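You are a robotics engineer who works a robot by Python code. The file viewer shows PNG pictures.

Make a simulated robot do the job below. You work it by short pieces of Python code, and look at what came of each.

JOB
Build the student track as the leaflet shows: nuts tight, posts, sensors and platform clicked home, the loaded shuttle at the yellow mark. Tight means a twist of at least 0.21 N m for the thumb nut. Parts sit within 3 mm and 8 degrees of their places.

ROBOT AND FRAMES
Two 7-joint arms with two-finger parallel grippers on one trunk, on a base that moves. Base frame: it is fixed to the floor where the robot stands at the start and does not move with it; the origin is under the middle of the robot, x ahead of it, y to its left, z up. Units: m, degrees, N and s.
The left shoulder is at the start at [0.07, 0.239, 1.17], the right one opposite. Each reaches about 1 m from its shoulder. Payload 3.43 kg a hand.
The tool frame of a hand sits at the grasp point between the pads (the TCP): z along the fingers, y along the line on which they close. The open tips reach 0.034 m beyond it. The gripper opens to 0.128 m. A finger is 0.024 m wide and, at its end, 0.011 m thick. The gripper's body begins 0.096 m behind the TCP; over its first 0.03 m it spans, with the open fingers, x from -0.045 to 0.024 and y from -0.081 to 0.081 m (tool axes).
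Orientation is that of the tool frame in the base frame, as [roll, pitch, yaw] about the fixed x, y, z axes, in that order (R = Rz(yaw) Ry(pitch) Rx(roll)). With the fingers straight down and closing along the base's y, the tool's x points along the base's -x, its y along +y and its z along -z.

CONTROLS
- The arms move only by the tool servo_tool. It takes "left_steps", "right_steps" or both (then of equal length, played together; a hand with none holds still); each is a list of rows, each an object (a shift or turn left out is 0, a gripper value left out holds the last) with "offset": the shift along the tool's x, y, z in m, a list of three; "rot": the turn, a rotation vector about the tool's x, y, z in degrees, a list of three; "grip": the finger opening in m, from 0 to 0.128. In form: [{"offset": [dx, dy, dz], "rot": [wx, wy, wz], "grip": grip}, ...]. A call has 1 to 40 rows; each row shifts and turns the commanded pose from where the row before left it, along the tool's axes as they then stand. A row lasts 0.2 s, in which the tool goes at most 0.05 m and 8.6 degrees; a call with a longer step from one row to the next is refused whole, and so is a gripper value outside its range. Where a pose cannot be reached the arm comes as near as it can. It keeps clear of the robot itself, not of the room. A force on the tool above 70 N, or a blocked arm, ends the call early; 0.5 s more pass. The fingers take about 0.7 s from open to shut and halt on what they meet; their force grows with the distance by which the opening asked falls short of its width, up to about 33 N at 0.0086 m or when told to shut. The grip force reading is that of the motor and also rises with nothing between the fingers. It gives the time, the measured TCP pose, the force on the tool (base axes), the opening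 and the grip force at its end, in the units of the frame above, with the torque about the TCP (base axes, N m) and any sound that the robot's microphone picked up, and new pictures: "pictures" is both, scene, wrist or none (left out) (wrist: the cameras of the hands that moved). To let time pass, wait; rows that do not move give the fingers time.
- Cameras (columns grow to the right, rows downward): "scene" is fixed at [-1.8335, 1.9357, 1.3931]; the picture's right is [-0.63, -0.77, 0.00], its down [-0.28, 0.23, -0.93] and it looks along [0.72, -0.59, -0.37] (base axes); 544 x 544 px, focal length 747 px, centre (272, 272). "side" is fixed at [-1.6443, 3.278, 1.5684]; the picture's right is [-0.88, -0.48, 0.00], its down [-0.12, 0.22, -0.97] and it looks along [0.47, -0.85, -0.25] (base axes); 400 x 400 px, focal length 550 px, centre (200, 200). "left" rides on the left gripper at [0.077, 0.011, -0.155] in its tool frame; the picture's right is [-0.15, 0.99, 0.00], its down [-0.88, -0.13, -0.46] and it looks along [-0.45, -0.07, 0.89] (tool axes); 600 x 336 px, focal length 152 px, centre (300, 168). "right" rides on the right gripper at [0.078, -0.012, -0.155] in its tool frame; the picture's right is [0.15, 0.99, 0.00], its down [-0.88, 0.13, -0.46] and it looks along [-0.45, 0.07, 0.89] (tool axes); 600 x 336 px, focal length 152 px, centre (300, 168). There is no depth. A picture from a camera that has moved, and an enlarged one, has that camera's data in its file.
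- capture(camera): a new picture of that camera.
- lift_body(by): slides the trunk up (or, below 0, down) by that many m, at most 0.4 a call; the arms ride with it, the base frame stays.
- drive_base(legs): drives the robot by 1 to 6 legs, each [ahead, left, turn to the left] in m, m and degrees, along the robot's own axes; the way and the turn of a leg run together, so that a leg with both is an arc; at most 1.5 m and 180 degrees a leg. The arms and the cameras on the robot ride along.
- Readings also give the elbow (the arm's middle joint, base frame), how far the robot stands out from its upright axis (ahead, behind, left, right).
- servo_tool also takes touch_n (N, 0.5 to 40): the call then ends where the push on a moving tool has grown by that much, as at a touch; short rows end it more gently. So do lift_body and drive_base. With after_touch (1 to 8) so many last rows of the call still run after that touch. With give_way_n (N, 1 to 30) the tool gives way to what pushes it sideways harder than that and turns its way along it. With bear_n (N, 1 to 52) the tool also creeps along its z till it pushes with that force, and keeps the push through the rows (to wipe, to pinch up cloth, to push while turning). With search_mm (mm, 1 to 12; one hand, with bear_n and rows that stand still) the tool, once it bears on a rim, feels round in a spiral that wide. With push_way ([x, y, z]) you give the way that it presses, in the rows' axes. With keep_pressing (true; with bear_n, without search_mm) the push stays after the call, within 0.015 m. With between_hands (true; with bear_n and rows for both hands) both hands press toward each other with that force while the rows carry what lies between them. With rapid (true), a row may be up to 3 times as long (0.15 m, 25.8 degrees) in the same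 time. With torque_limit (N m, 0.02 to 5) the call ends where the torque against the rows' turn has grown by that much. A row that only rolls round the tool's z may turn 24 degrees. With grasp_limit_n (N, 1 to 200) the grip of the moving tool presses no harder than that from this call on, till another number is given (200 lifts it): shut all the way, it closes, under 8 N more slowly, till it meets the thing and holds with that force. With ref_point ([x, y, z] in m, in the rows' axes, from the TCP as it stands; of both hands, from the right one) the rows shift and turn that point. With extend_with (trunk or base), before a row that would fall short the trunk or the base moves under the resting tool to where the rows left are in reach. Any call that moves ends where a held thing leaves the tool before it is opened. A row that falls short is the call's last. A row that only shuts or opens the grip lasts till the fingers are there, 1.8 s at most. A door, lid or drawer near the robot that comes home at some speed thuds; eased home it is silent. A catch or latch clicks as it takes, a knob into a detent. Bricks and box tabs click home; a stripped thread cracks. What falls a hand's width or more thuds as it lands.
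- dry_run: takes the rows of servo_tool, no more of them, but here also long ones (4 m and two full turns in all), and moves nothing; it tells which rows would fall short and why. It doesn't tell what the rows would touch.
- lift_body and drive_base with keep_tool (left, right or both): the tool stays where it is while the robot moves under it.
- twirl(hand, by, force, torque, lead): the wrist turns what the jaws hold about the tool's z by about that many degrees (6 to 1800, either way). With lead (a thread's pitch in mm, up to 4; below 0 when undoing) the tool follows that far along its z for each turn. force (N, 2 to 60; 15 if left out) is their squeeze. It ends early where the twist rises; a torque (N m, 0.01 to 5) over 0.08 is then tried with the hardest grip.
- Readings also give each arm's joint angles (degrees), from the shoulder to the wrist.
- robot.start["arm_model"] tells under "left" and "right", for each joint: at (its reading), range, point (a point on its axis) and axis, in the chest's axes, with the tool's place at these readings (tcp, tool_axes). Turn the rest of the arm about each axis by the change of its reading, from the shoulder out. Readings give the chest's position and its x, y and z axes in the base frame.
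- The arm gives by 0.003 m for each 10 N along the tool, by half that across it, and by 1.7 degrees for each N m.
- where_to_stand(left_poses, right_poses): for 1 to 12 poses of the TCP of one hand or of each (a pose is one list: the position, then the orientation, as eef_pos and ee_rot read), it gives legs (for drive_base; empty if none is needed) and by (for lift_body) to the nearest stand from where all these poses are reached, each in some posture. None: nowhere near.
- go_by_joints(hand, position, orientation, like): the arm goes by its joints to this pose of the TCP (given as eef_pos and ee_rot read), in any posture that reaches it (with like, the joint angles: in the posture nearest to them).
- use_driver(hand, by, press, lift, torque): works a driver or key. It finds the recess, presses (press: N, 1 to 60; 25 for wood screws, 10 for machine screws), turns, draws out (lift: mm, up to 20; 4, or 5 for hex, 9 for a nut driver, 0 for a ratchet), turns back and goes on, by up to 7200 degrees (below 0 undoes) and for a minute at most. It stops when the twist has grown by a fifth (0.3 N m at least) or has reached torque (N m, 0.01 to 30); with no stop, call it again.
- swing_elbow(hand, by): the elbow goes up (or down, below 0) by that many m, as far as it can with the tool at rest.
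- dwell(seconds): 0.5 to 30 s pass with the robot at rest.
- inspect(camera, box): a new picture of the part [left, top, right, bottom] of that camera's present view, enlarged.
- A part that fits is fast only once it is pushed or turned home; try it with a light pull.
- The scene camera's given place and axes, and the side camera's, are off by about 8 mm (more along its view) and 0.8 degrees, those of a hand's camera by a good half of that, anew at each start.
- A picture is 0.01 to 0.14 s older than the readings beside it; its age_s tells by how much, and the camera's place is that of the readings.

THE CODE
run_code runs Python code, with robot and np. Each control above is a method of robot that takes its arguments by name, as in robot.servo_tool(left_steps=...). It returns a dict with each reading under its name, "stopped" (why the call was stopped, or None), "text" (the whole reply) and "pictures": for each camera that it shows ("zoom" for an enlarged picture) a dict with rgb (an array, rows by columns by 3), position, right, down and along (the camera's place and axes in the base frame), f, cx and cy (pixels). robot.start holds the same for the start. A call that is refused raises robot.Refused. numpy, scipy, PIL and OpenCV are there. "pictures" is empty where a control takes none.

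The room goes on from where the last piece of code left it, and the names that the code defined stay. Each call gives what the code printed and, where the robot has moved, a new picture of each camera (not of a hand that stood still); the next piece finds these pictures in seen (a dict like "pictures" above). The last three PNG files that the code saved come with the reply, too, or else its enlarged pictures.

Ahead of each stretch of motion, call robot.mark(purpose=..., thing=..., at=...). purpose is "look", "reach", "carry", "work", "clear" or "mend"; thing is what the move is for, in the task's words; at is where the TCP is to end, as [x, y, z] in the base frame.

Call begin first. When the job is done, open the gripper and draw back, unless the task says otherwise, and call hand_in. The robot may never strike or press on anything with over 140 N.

Request:
begin()

```text
The code runs in /workdir/runs/start0.
clock: 0.0
left_eef_pos: [0.4236, 0.4393, 1.066]
left_ee_rot: [-179.9, 0.0, -179.9]
left_contact_force: [1.5, 0.4, 0.0]
left_torque: [0.0, -0.01, 0.02]
left_grip_width: 0.128
left_finger_force: 0.1
left_joint angles: [-23.1, 107.3, 35.4, 124.3, -70.8, 90.0, -137.1]
left_elbow: [0.1541, 0.642, 1.2938]
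right_eef_pos: [0.442, 0.0059, 1.0945]
right_ee_rot: [-179.9, -0.2, -180.0]
right_contact_force: [-0.1, -0.7, -0.3]
right_torque: [0.01, 0.0, -0.02]
right_grip_width: 0.1282
right_finger_force: 0.1
right_joint angles: [95.3, 13.8, -68.7, 115.6, -75.2, 107.9, -74.9]
right_elbow: [0.4921, -0.3118, 1.2219]
trunk travel left (down, up): [-0.65, 0.29]
robot x, y, heading: [0.0016, 0.0004, 0.1]
stands out: [0.566, 0.299, 0.729, 0.384]
chest position: [0.0041, 0.0016, 1.1693]
chest axes: [[1.0, 0.0, -0.0033], [0.0, 1.0, -0.0017], [0.0033, 0.0017, 1.0]]
at 0 s; pictures: scene, right, left, side
```

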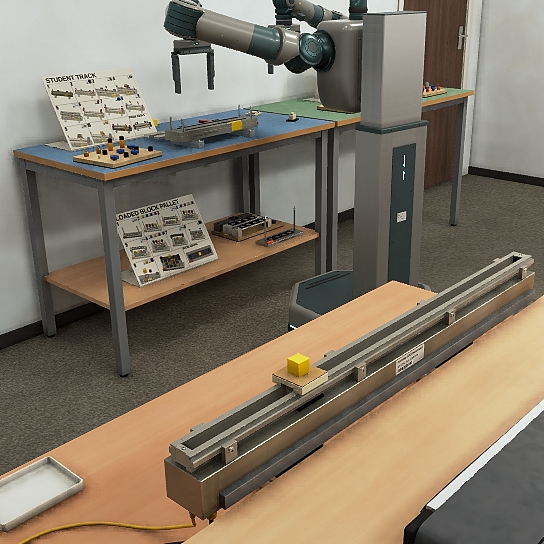

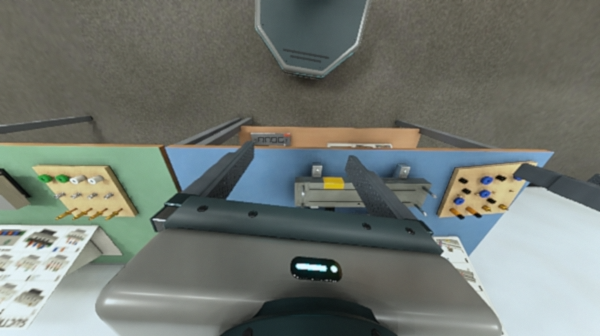

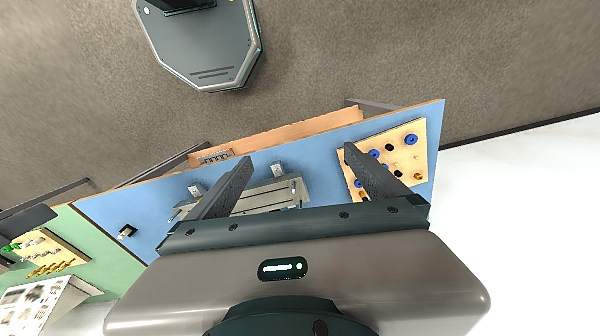

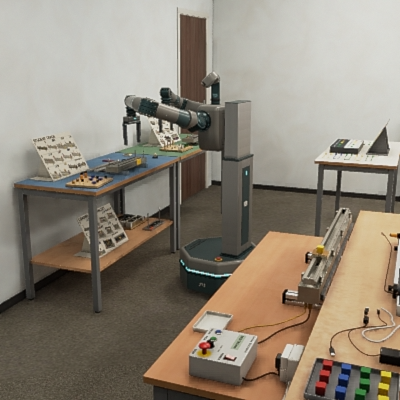

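```python
from PIL import Image
import os, json
print(os.getcwd())
print(robot.start.keys())
def sv(p,name,scale=1):
    im=Image.fromarray(p['rgb'] if isinstance(p,dict) else p)
    if scale!=1: im=im.resize((int(im.width*scale),int(im.height*scale)),Image.LANCZOS)
    im.save(name)
r=robot.inspect(camera='scene',box=[40,65,160,160])
print(r['text'])
print({k:(v.shape if k=='rgb' else v) for k,v in r['pictures']['zoom'].items()})
sv(r['pictures']['zoom'],'leaf.png')
r=robot.inspect(camera='scene',box=[60,120,170,180]); sv(r['pictures']['zoom'],'board.png')
r=robot.inspect(camera='scene',box=[150,90,270,160]); sv(r['pictures']['zoom'],'track.png')
print(robot.start['arm_model'])
```

```text
/workdir/runs/start0
dict_keys(['stopped', 'text', 'clock', 'left_eef_pos', 'left_ee_rot', 'left_contact_force', 'left_torque', 'left_grip_width', 'left_finger_force', 'left_joint angles', 'left_elbow', 'right_eef_pos', 'right_ee_rot', 'right_contact_force', 'right_torque', 'right_grip_width', 'right_finger_force', 'right_joint angles', 'right_elbow', 'trunk travel left (down, up)', 'robot x, y, heading', 'stands out', 'chest position', 'chest axes', 'pictures', 'arm_model'])
4.53 times; it has an f, cx and cy of its own
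{'position': array([-1.8335,  1.9357,  1.3931]), 'right': array([-0.6347, -0.7728,  0.    ]), 'down': array([-0.2829,  0.2324, -0.9306]), 'along': array([ 0.7191, -0.5906, -0.3661]), 'f': 3387.8, 'cx': 1051.7, 'cy': 995.1, 'age_s': 0.029, 'rgb': (544, 544, 3)}
{'left': {'at': [-23.14, 107.27, 35.4, 124.25, -70.77, 90.03, -137.12], 'range': [[-66.0, 170.0], [-23.0, 147.0], [-147.0, 147.0], [2.0, 144.0], [-164.0, 164.0], [-115.0, 115.0], [-172.0, 172.0]], 'point': [[0.0661, 0.1613, 0.0009], [0.0661, 0.2374, 0.001], [0.081, 0.3601, 0.0363], [0.1472, 0.6407, 0.1251], [0.2471, 0.59, 0.1364], [0.415, 0.4345, 0.1371], [0.4153, 0.4346, 0.0821]], 'axis': [[0.0, -1.0, -0.0017], [0.9209, 0.0007, -0.3899], [-0.1157, -0.9544, -0.275], [0.2299, 0.2436, -0.9422], [-0.7336, 0.6796, -0.0033], [0.6796, 0.7336, 0.0059], [-0.0061, -0.0025, 1.0]], 'slides': [False, False, False, False, False, False, False], 'tcp': [0.4164, 0.4351, -0.0989], 'tool_axes': [[-1.0, -0.0012, -0.0061], [-0.0012, 1.0, 0.0025], [0.0061, 0.0025, -1.0]]}, 'right': {'at': [95.27, 13.76, -68.65, 115.58, -75.18, 107.85, -74.89], 'range': [[-66.0, 170.0], [-23.0, 147.0], [-147.0, 147.0], [2.0, 144.0], [-164.0, 164.0], [-115.0, 115.0], [-172.0, 172.0]], 'point': [[0.0661, -0.1653, 0.0003], [0.0661, -0.2415, 0.0002], [0.1904, -0.2721, 0.012], [0.4864, -0.3139, 0.0522], [0.4906, -0.2093, 0.0934], [0.4334, 0.0009, 0.1638], [0.4337, 0.001, 0.1088]], 'axis': [[0.0, -1.0, -0.0017], [0.0952, 0.0017, -0.9955], [0.9669, -0.238, 0.092], [-0.1748, -0.3551, 0.9183], [-0.2498, 0.9182, 0.3075], [-0.9654, -0.2607, -0.006], [0.0055, 0.0026, -1.0]], 'slides': [False, False, False, False, False, False, False], 'tcp': [0.4347, 0.0015, -0.0722], 'tool_axes': [[-1.0, -0.0001, -0.0055], [-0.0001, 1.0, 0.0026], [0.0055, 0.0026, -1.0]]}}
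at 0 s; pictures: leaf.png, board.png, track.png
```

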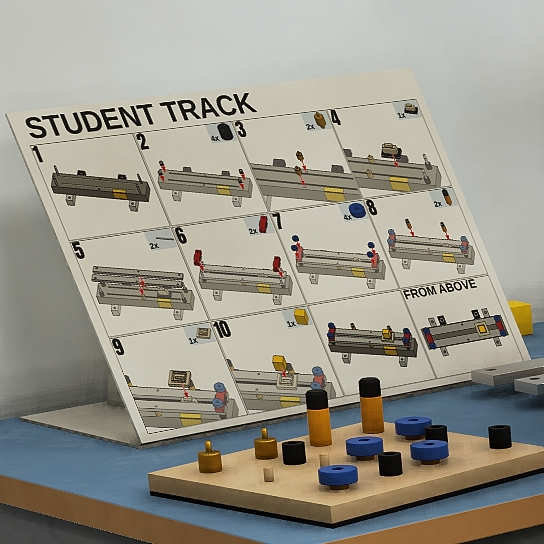

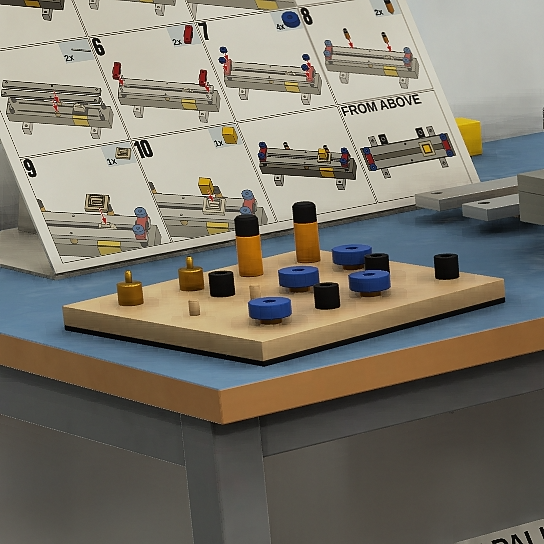

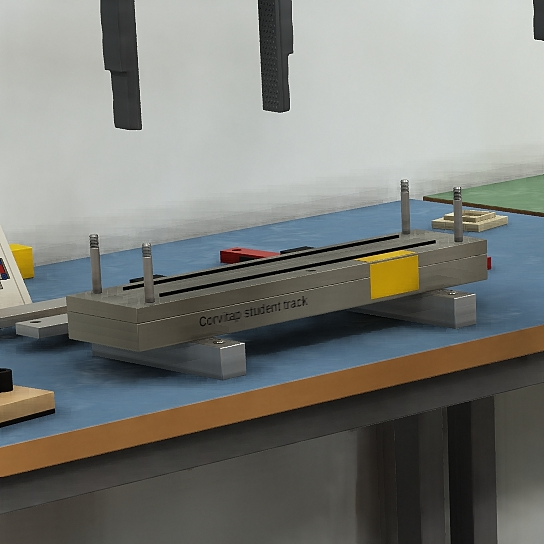

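```python
def zoom(cam,box,name=None,scale=1):
    r=robot.inspect(camera=cam,box=[int(b) for b in box]); p=r['pictures']['zoom']
    if name: sv(p,name,scale)
    return p
p=zoom('scene',[45,72,135,162])
print(p['f'])
a=p['rgb']
sv(a[50:300,0:300],'l1.png',4)
sv(a[250:544,50:400],'l2.png',3.5)
p=zoom('scene',[85,65,175,155])
sv(p['rgb'][70:470,50:480],'l3.png',3)
```

```text
4517.1
at 0 s; pictures: l1.png, l2.png, l3.png
```

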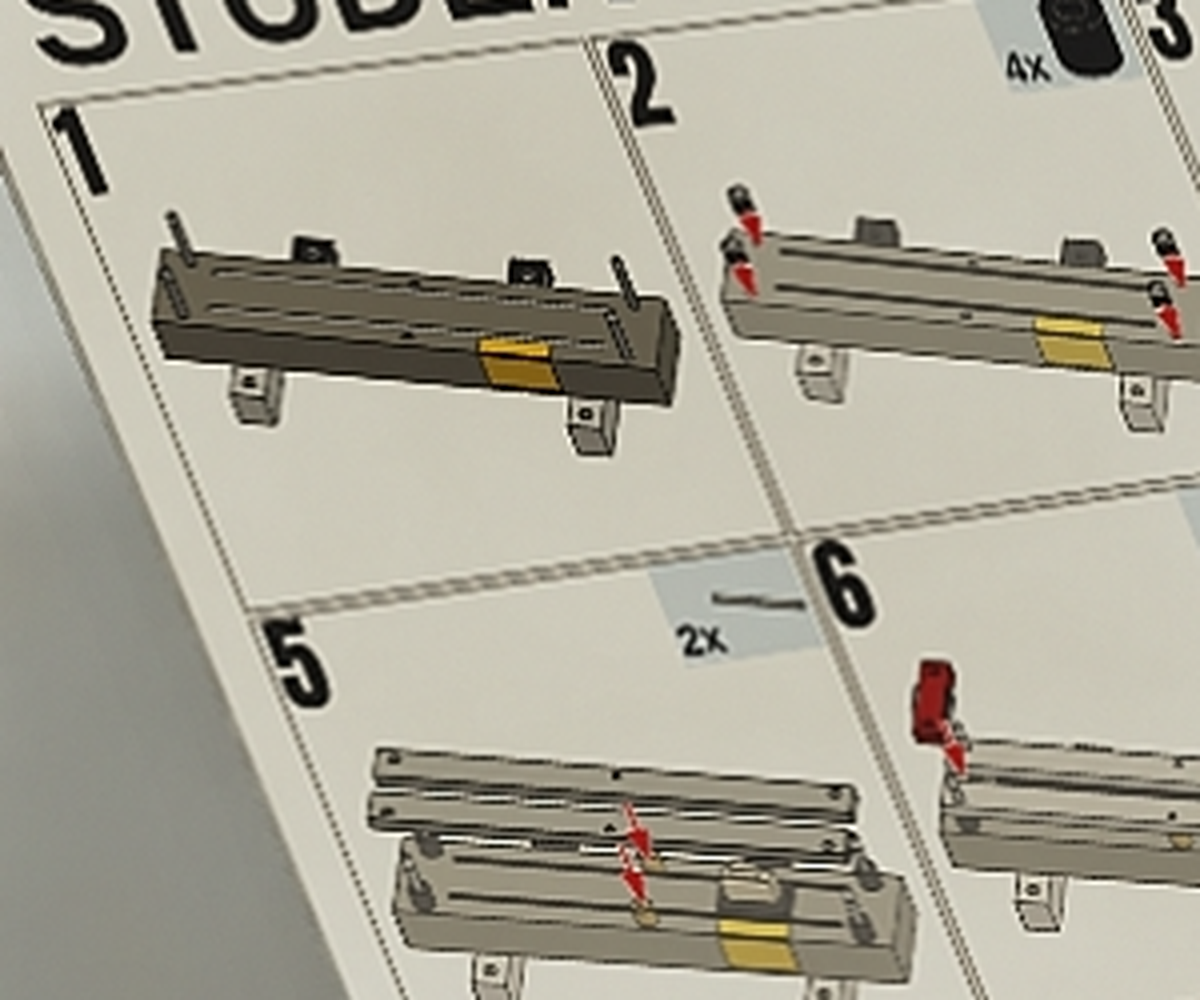

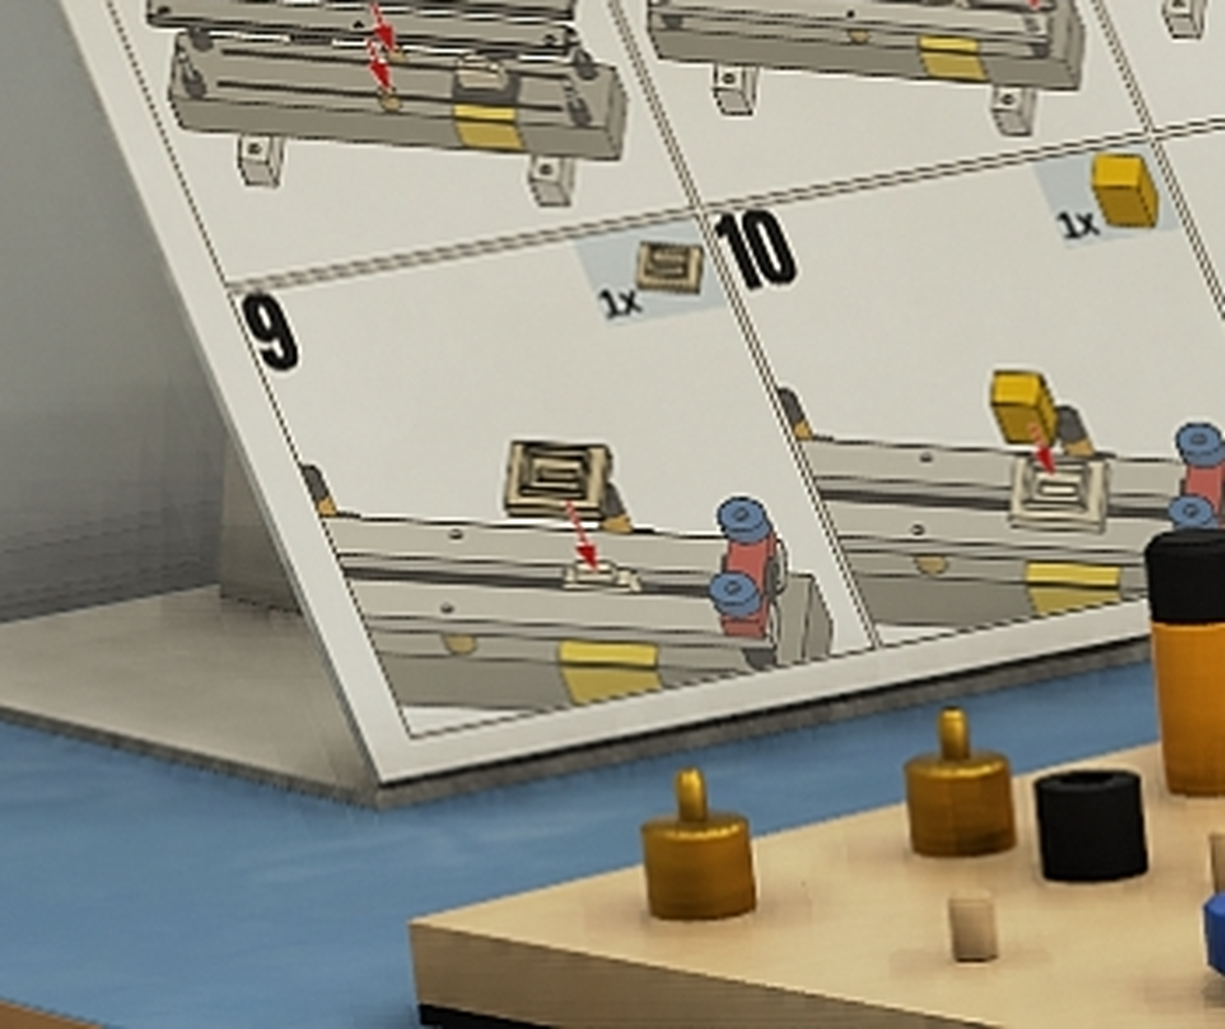

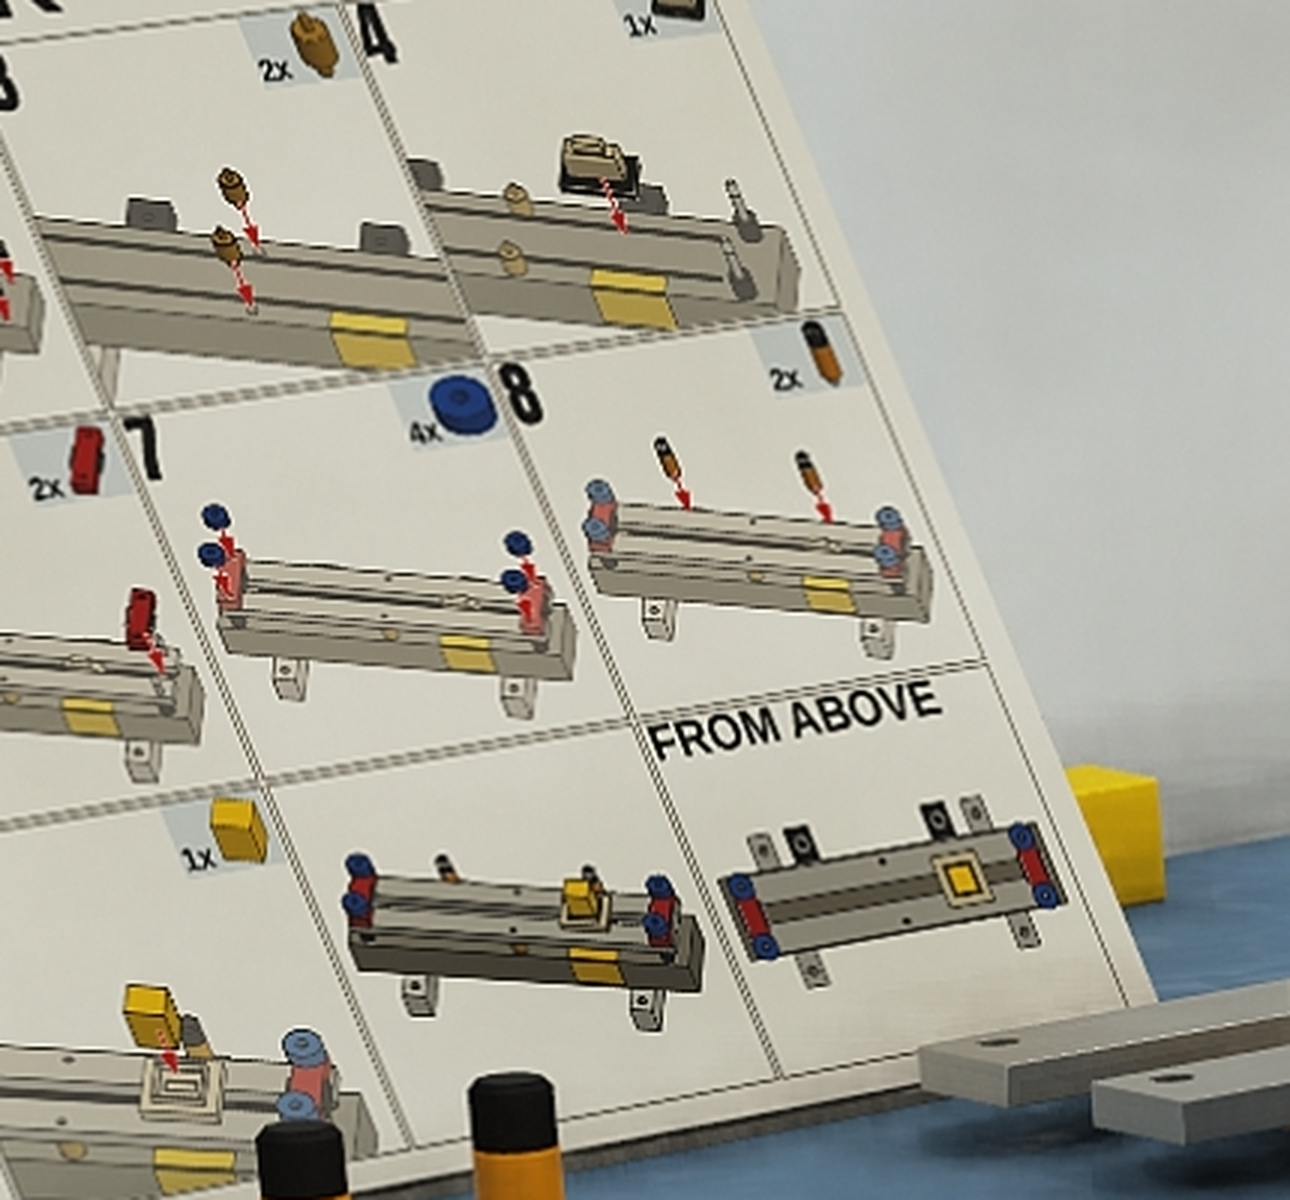

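```python
p=zoom('side',[60,140,130,210],'s1.png',2.5)
p=zoom('side',[95,130,165,200],'s2.png',2.5)
p=zoom('scene',[230,85,320,175],'s3.png',2)
```

```text
at 0 s; pictures: s1.png, s2.png, s3.png
```

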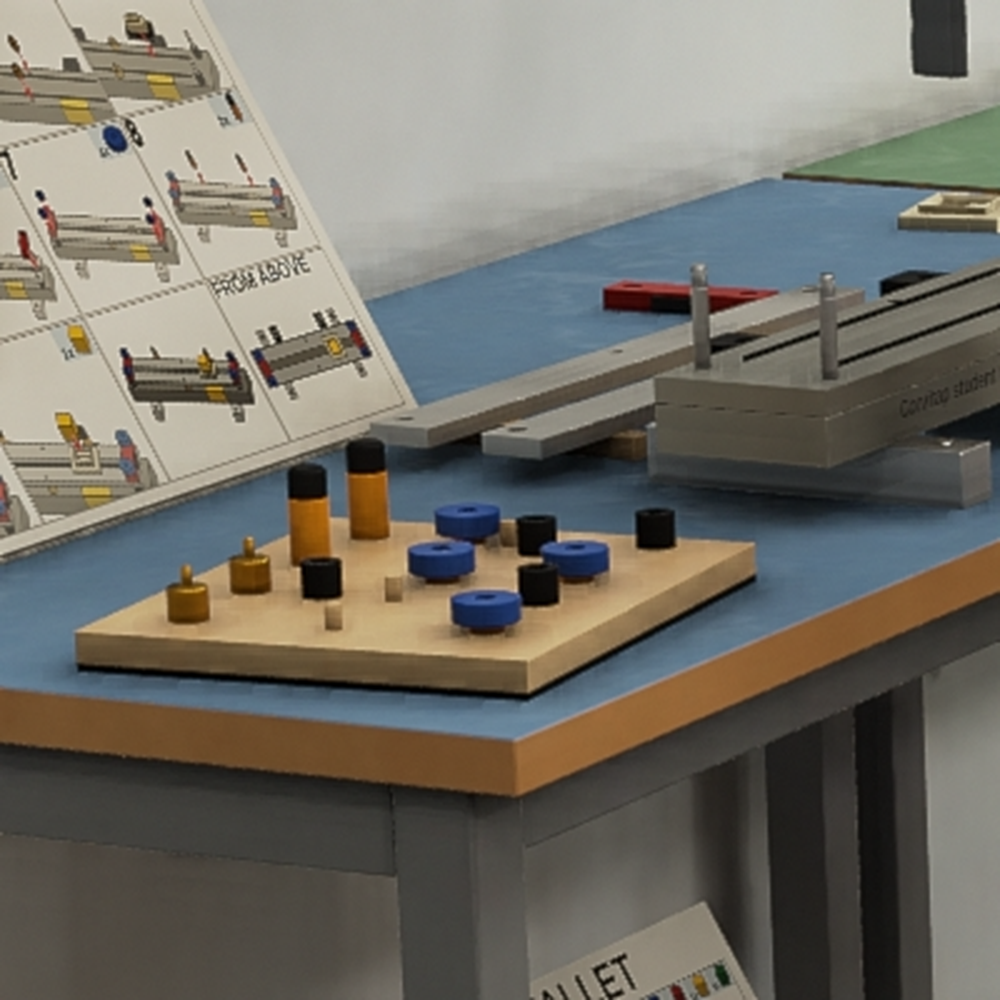

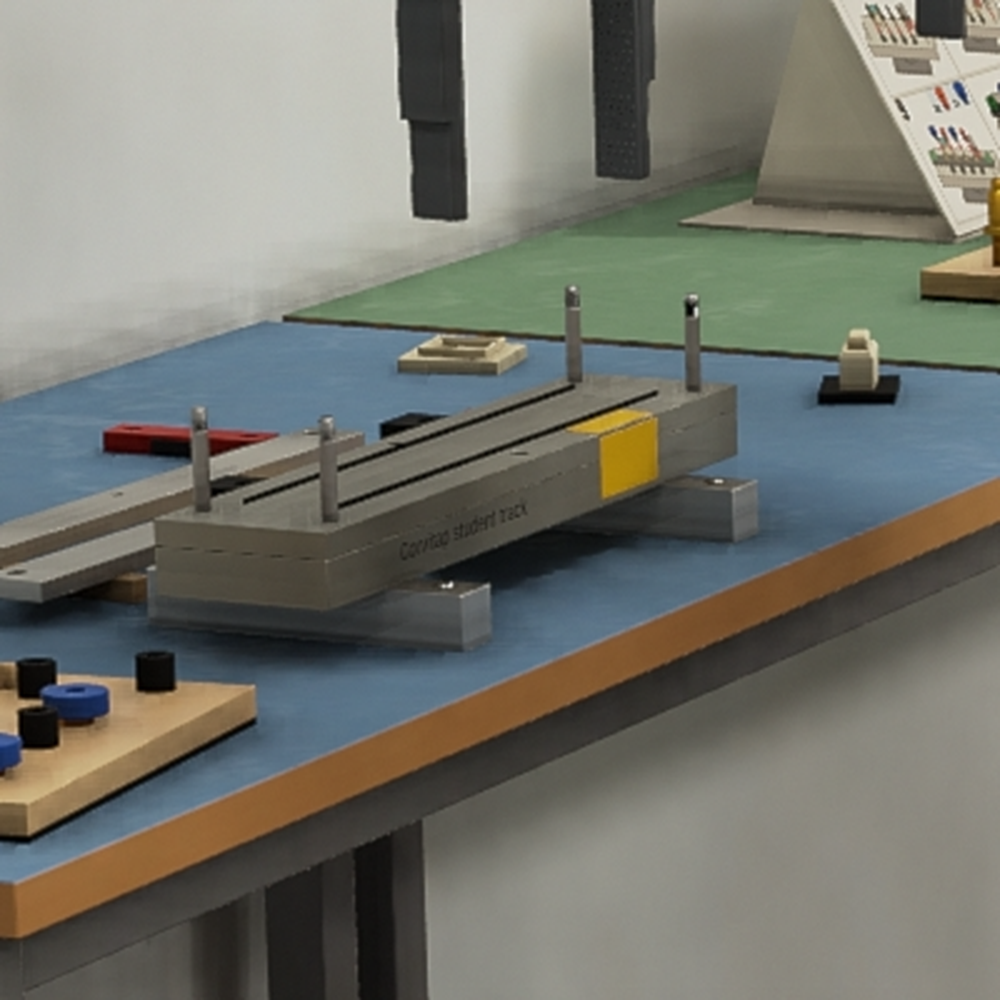

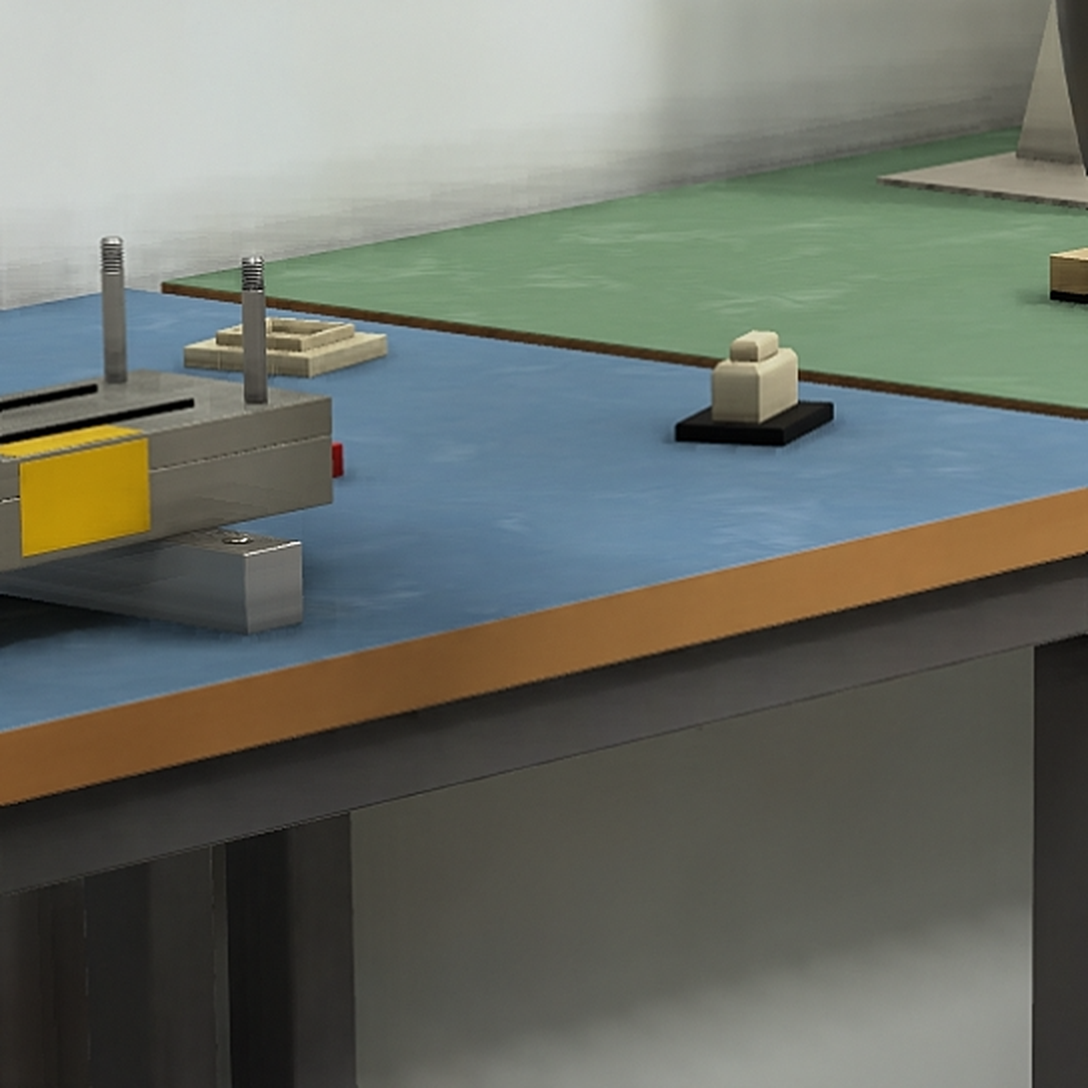

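```python
p=zoom('left',[325,105,445,225],'s1.png',2)
print(p['rgb'].shape,p['f'],p['cx'],p['cy'])
p=zoom('left',[90,140,330,280],'s2.png',2)
p=zoom('right',[280,140,560,260],'s3.png',2)
print(p['rgb'].shape,p['f'],p['cx'],p['cy'])
for c in ['left','right']: print({k:v for k,v in robot.start['pictures'][c].items() if k!='rgb'})
```

```text
(336, 600, 3) 426.7 62.0 176.4
(336, 600, 3) 326.6 42.9 99.4
{'position': array([0.3462, 0.451 , 1.2217]), 'right': array([ 0.1451,  0.9894, -0.001 ]), 'down': array([ 0.8817, -0.1289,  0.454 ]), 'along': array([ 0.449 , -0.0668, -0.891 ]), 'f': 152.4, 'cx': 300.0, 'cy': 168.0, 'age_s': 0.033}
{'position': array([ 0.3642, -0.0056,  1.2497]), 'right': array([-1.488e-01,  9.889e-01,  4.000e-04]), 'down': array([0.8816, 0.1324, 0.4533]), 'along': array([ 0.4482,  0.0677, -0.8914]), 'f': 152.4, 'cx': 300.0, 'cy': 168.0, 'age_s': 0.054}
at 0 s; pictures: s1.png, s2.png, s3.png
```

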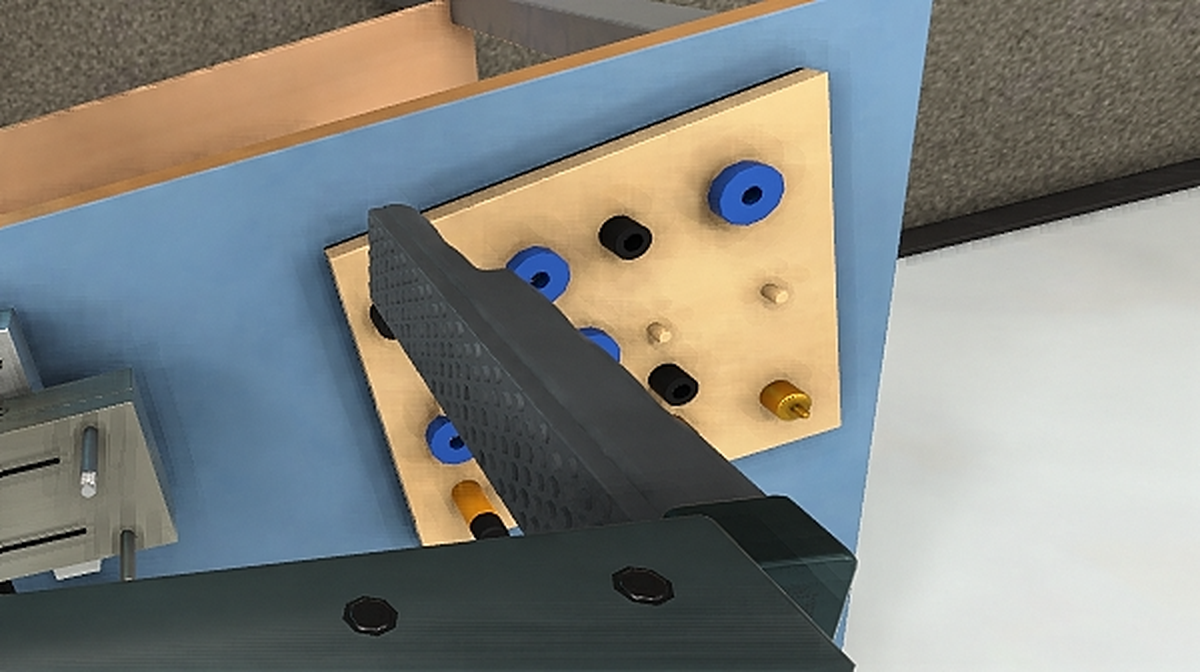

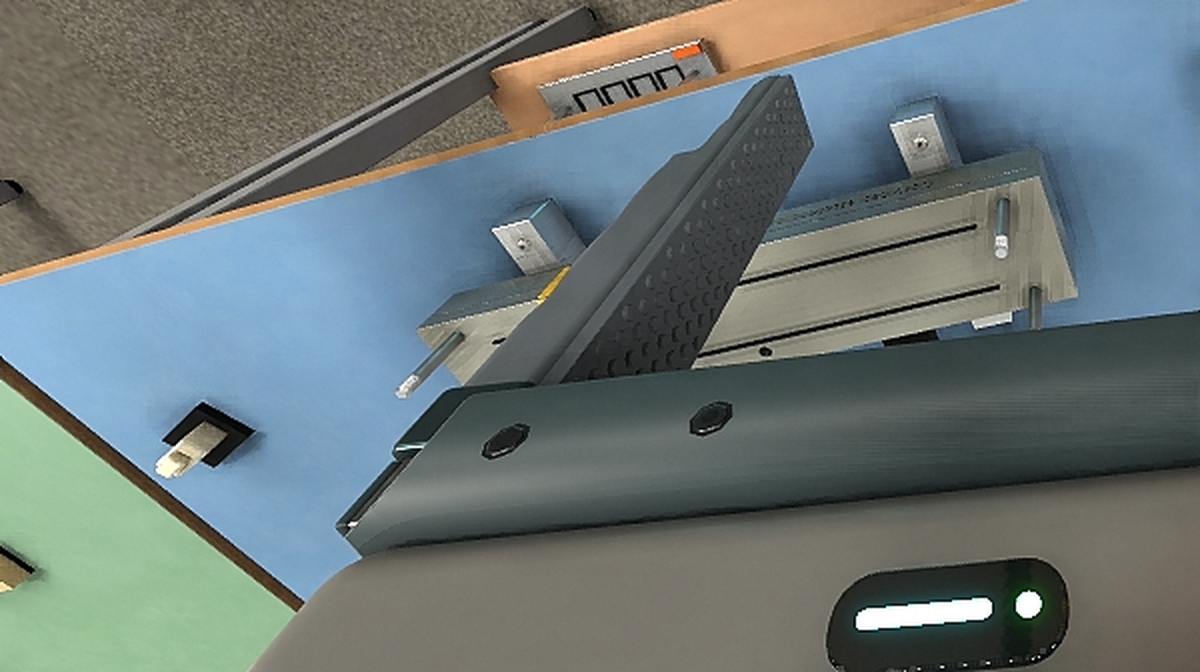

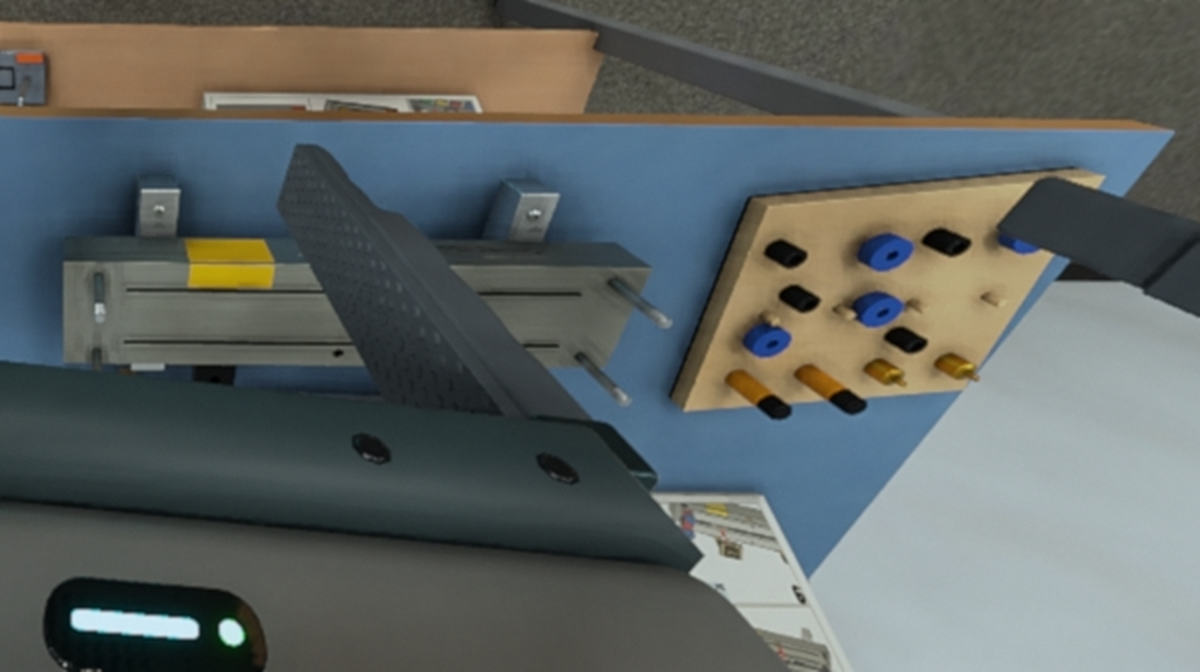

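```python
import time, cv2, pickle
from scipy.spatial.transform import Rotation as Rot
from scipy.optimize import least_squares
from PIL import ImageDraw
np.set_printoptions(precision=4,suppress=True,linewidth=160)
SIZE={'scene':(544,544),'side':(400,400),'left':(600,336),'right':(600,336)}
def mosaic(cam,box,k=6):
    """sharp k-times picture of box (view px) ; returns pic dict"""
    base=robot.capture(camera=cam)['pictures'][cam]
    W,H=SIZE[cam]; tw,th=W/k,H/k
    l,t,r_,b=box
    out=np.zeros((int((b-t)*k),int((r_-l)*k),3),np.uint8)
    f=base['f']*k; cx=(base['cx']-l)*k; cy=(base['cy']-t)*k
    sx=int(tw)-4; sy=int(th)-4
    for y in range(t,b,sy):
        for x in range(l,r_,sx):
            x0=max(0,min(x-2,W-int(np.ceil(tw)))); y0=max(0,min(y-2,H-int(np.ceil(th))))
            z=robot.inspect(camera=cam,box=[x0,y0,x0+int(np.ceil(tw)),y0+int(np.ceil(th))])['pictures']['zoom']
            s=f/z['f']
            M=np.array([[s,0,cx-0.5-s*(z['cx']-0.5)],[0,s,cy-0.5-s*(z['cy']-0.5)]])
            w=cv2.warpAffine(z['rgb'],M,(out.shape[1],out.shape[0]),flags=cv2.INTER_CUBIC,borderMode=cv2.BORDER_REPLICATE)
            X0=int((x-l)*k);Y0=int((y-t)*k)
            out[Y0:Y0+sy*k,X0:X0+sx*k]=w[Y0:Y0+sy*k,X0:X0+sx*k]
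    d={kk:base[kk] for kk in ['position','right','down','along']}
    d.update(rgb=out,f=f,cx=cx,cy=cy,cam=cam)
    return d
t0=time.time()
M={}
M['sc0']=mosaic('scene',[10,60,350,200])
M['sd0']=mosaic('side',[10,130,190,200])
M['L0']=mosaic('left',[100,95,450,250])
M['R0']=mosaic('right',[150,135,560,250])
print(time.time()-t0)
sv(M['sc0'],'a.png');sv(M['L0'],'b.png');sv(M['R0'],'c.png')
print(robot.capture(camera='left').keys())
```

```text
44.86394739151001
dict_keys(['stopped', 'text', 'taken', 'pictures'])
at 0 s; pictures: none, as the robot has not moved
```

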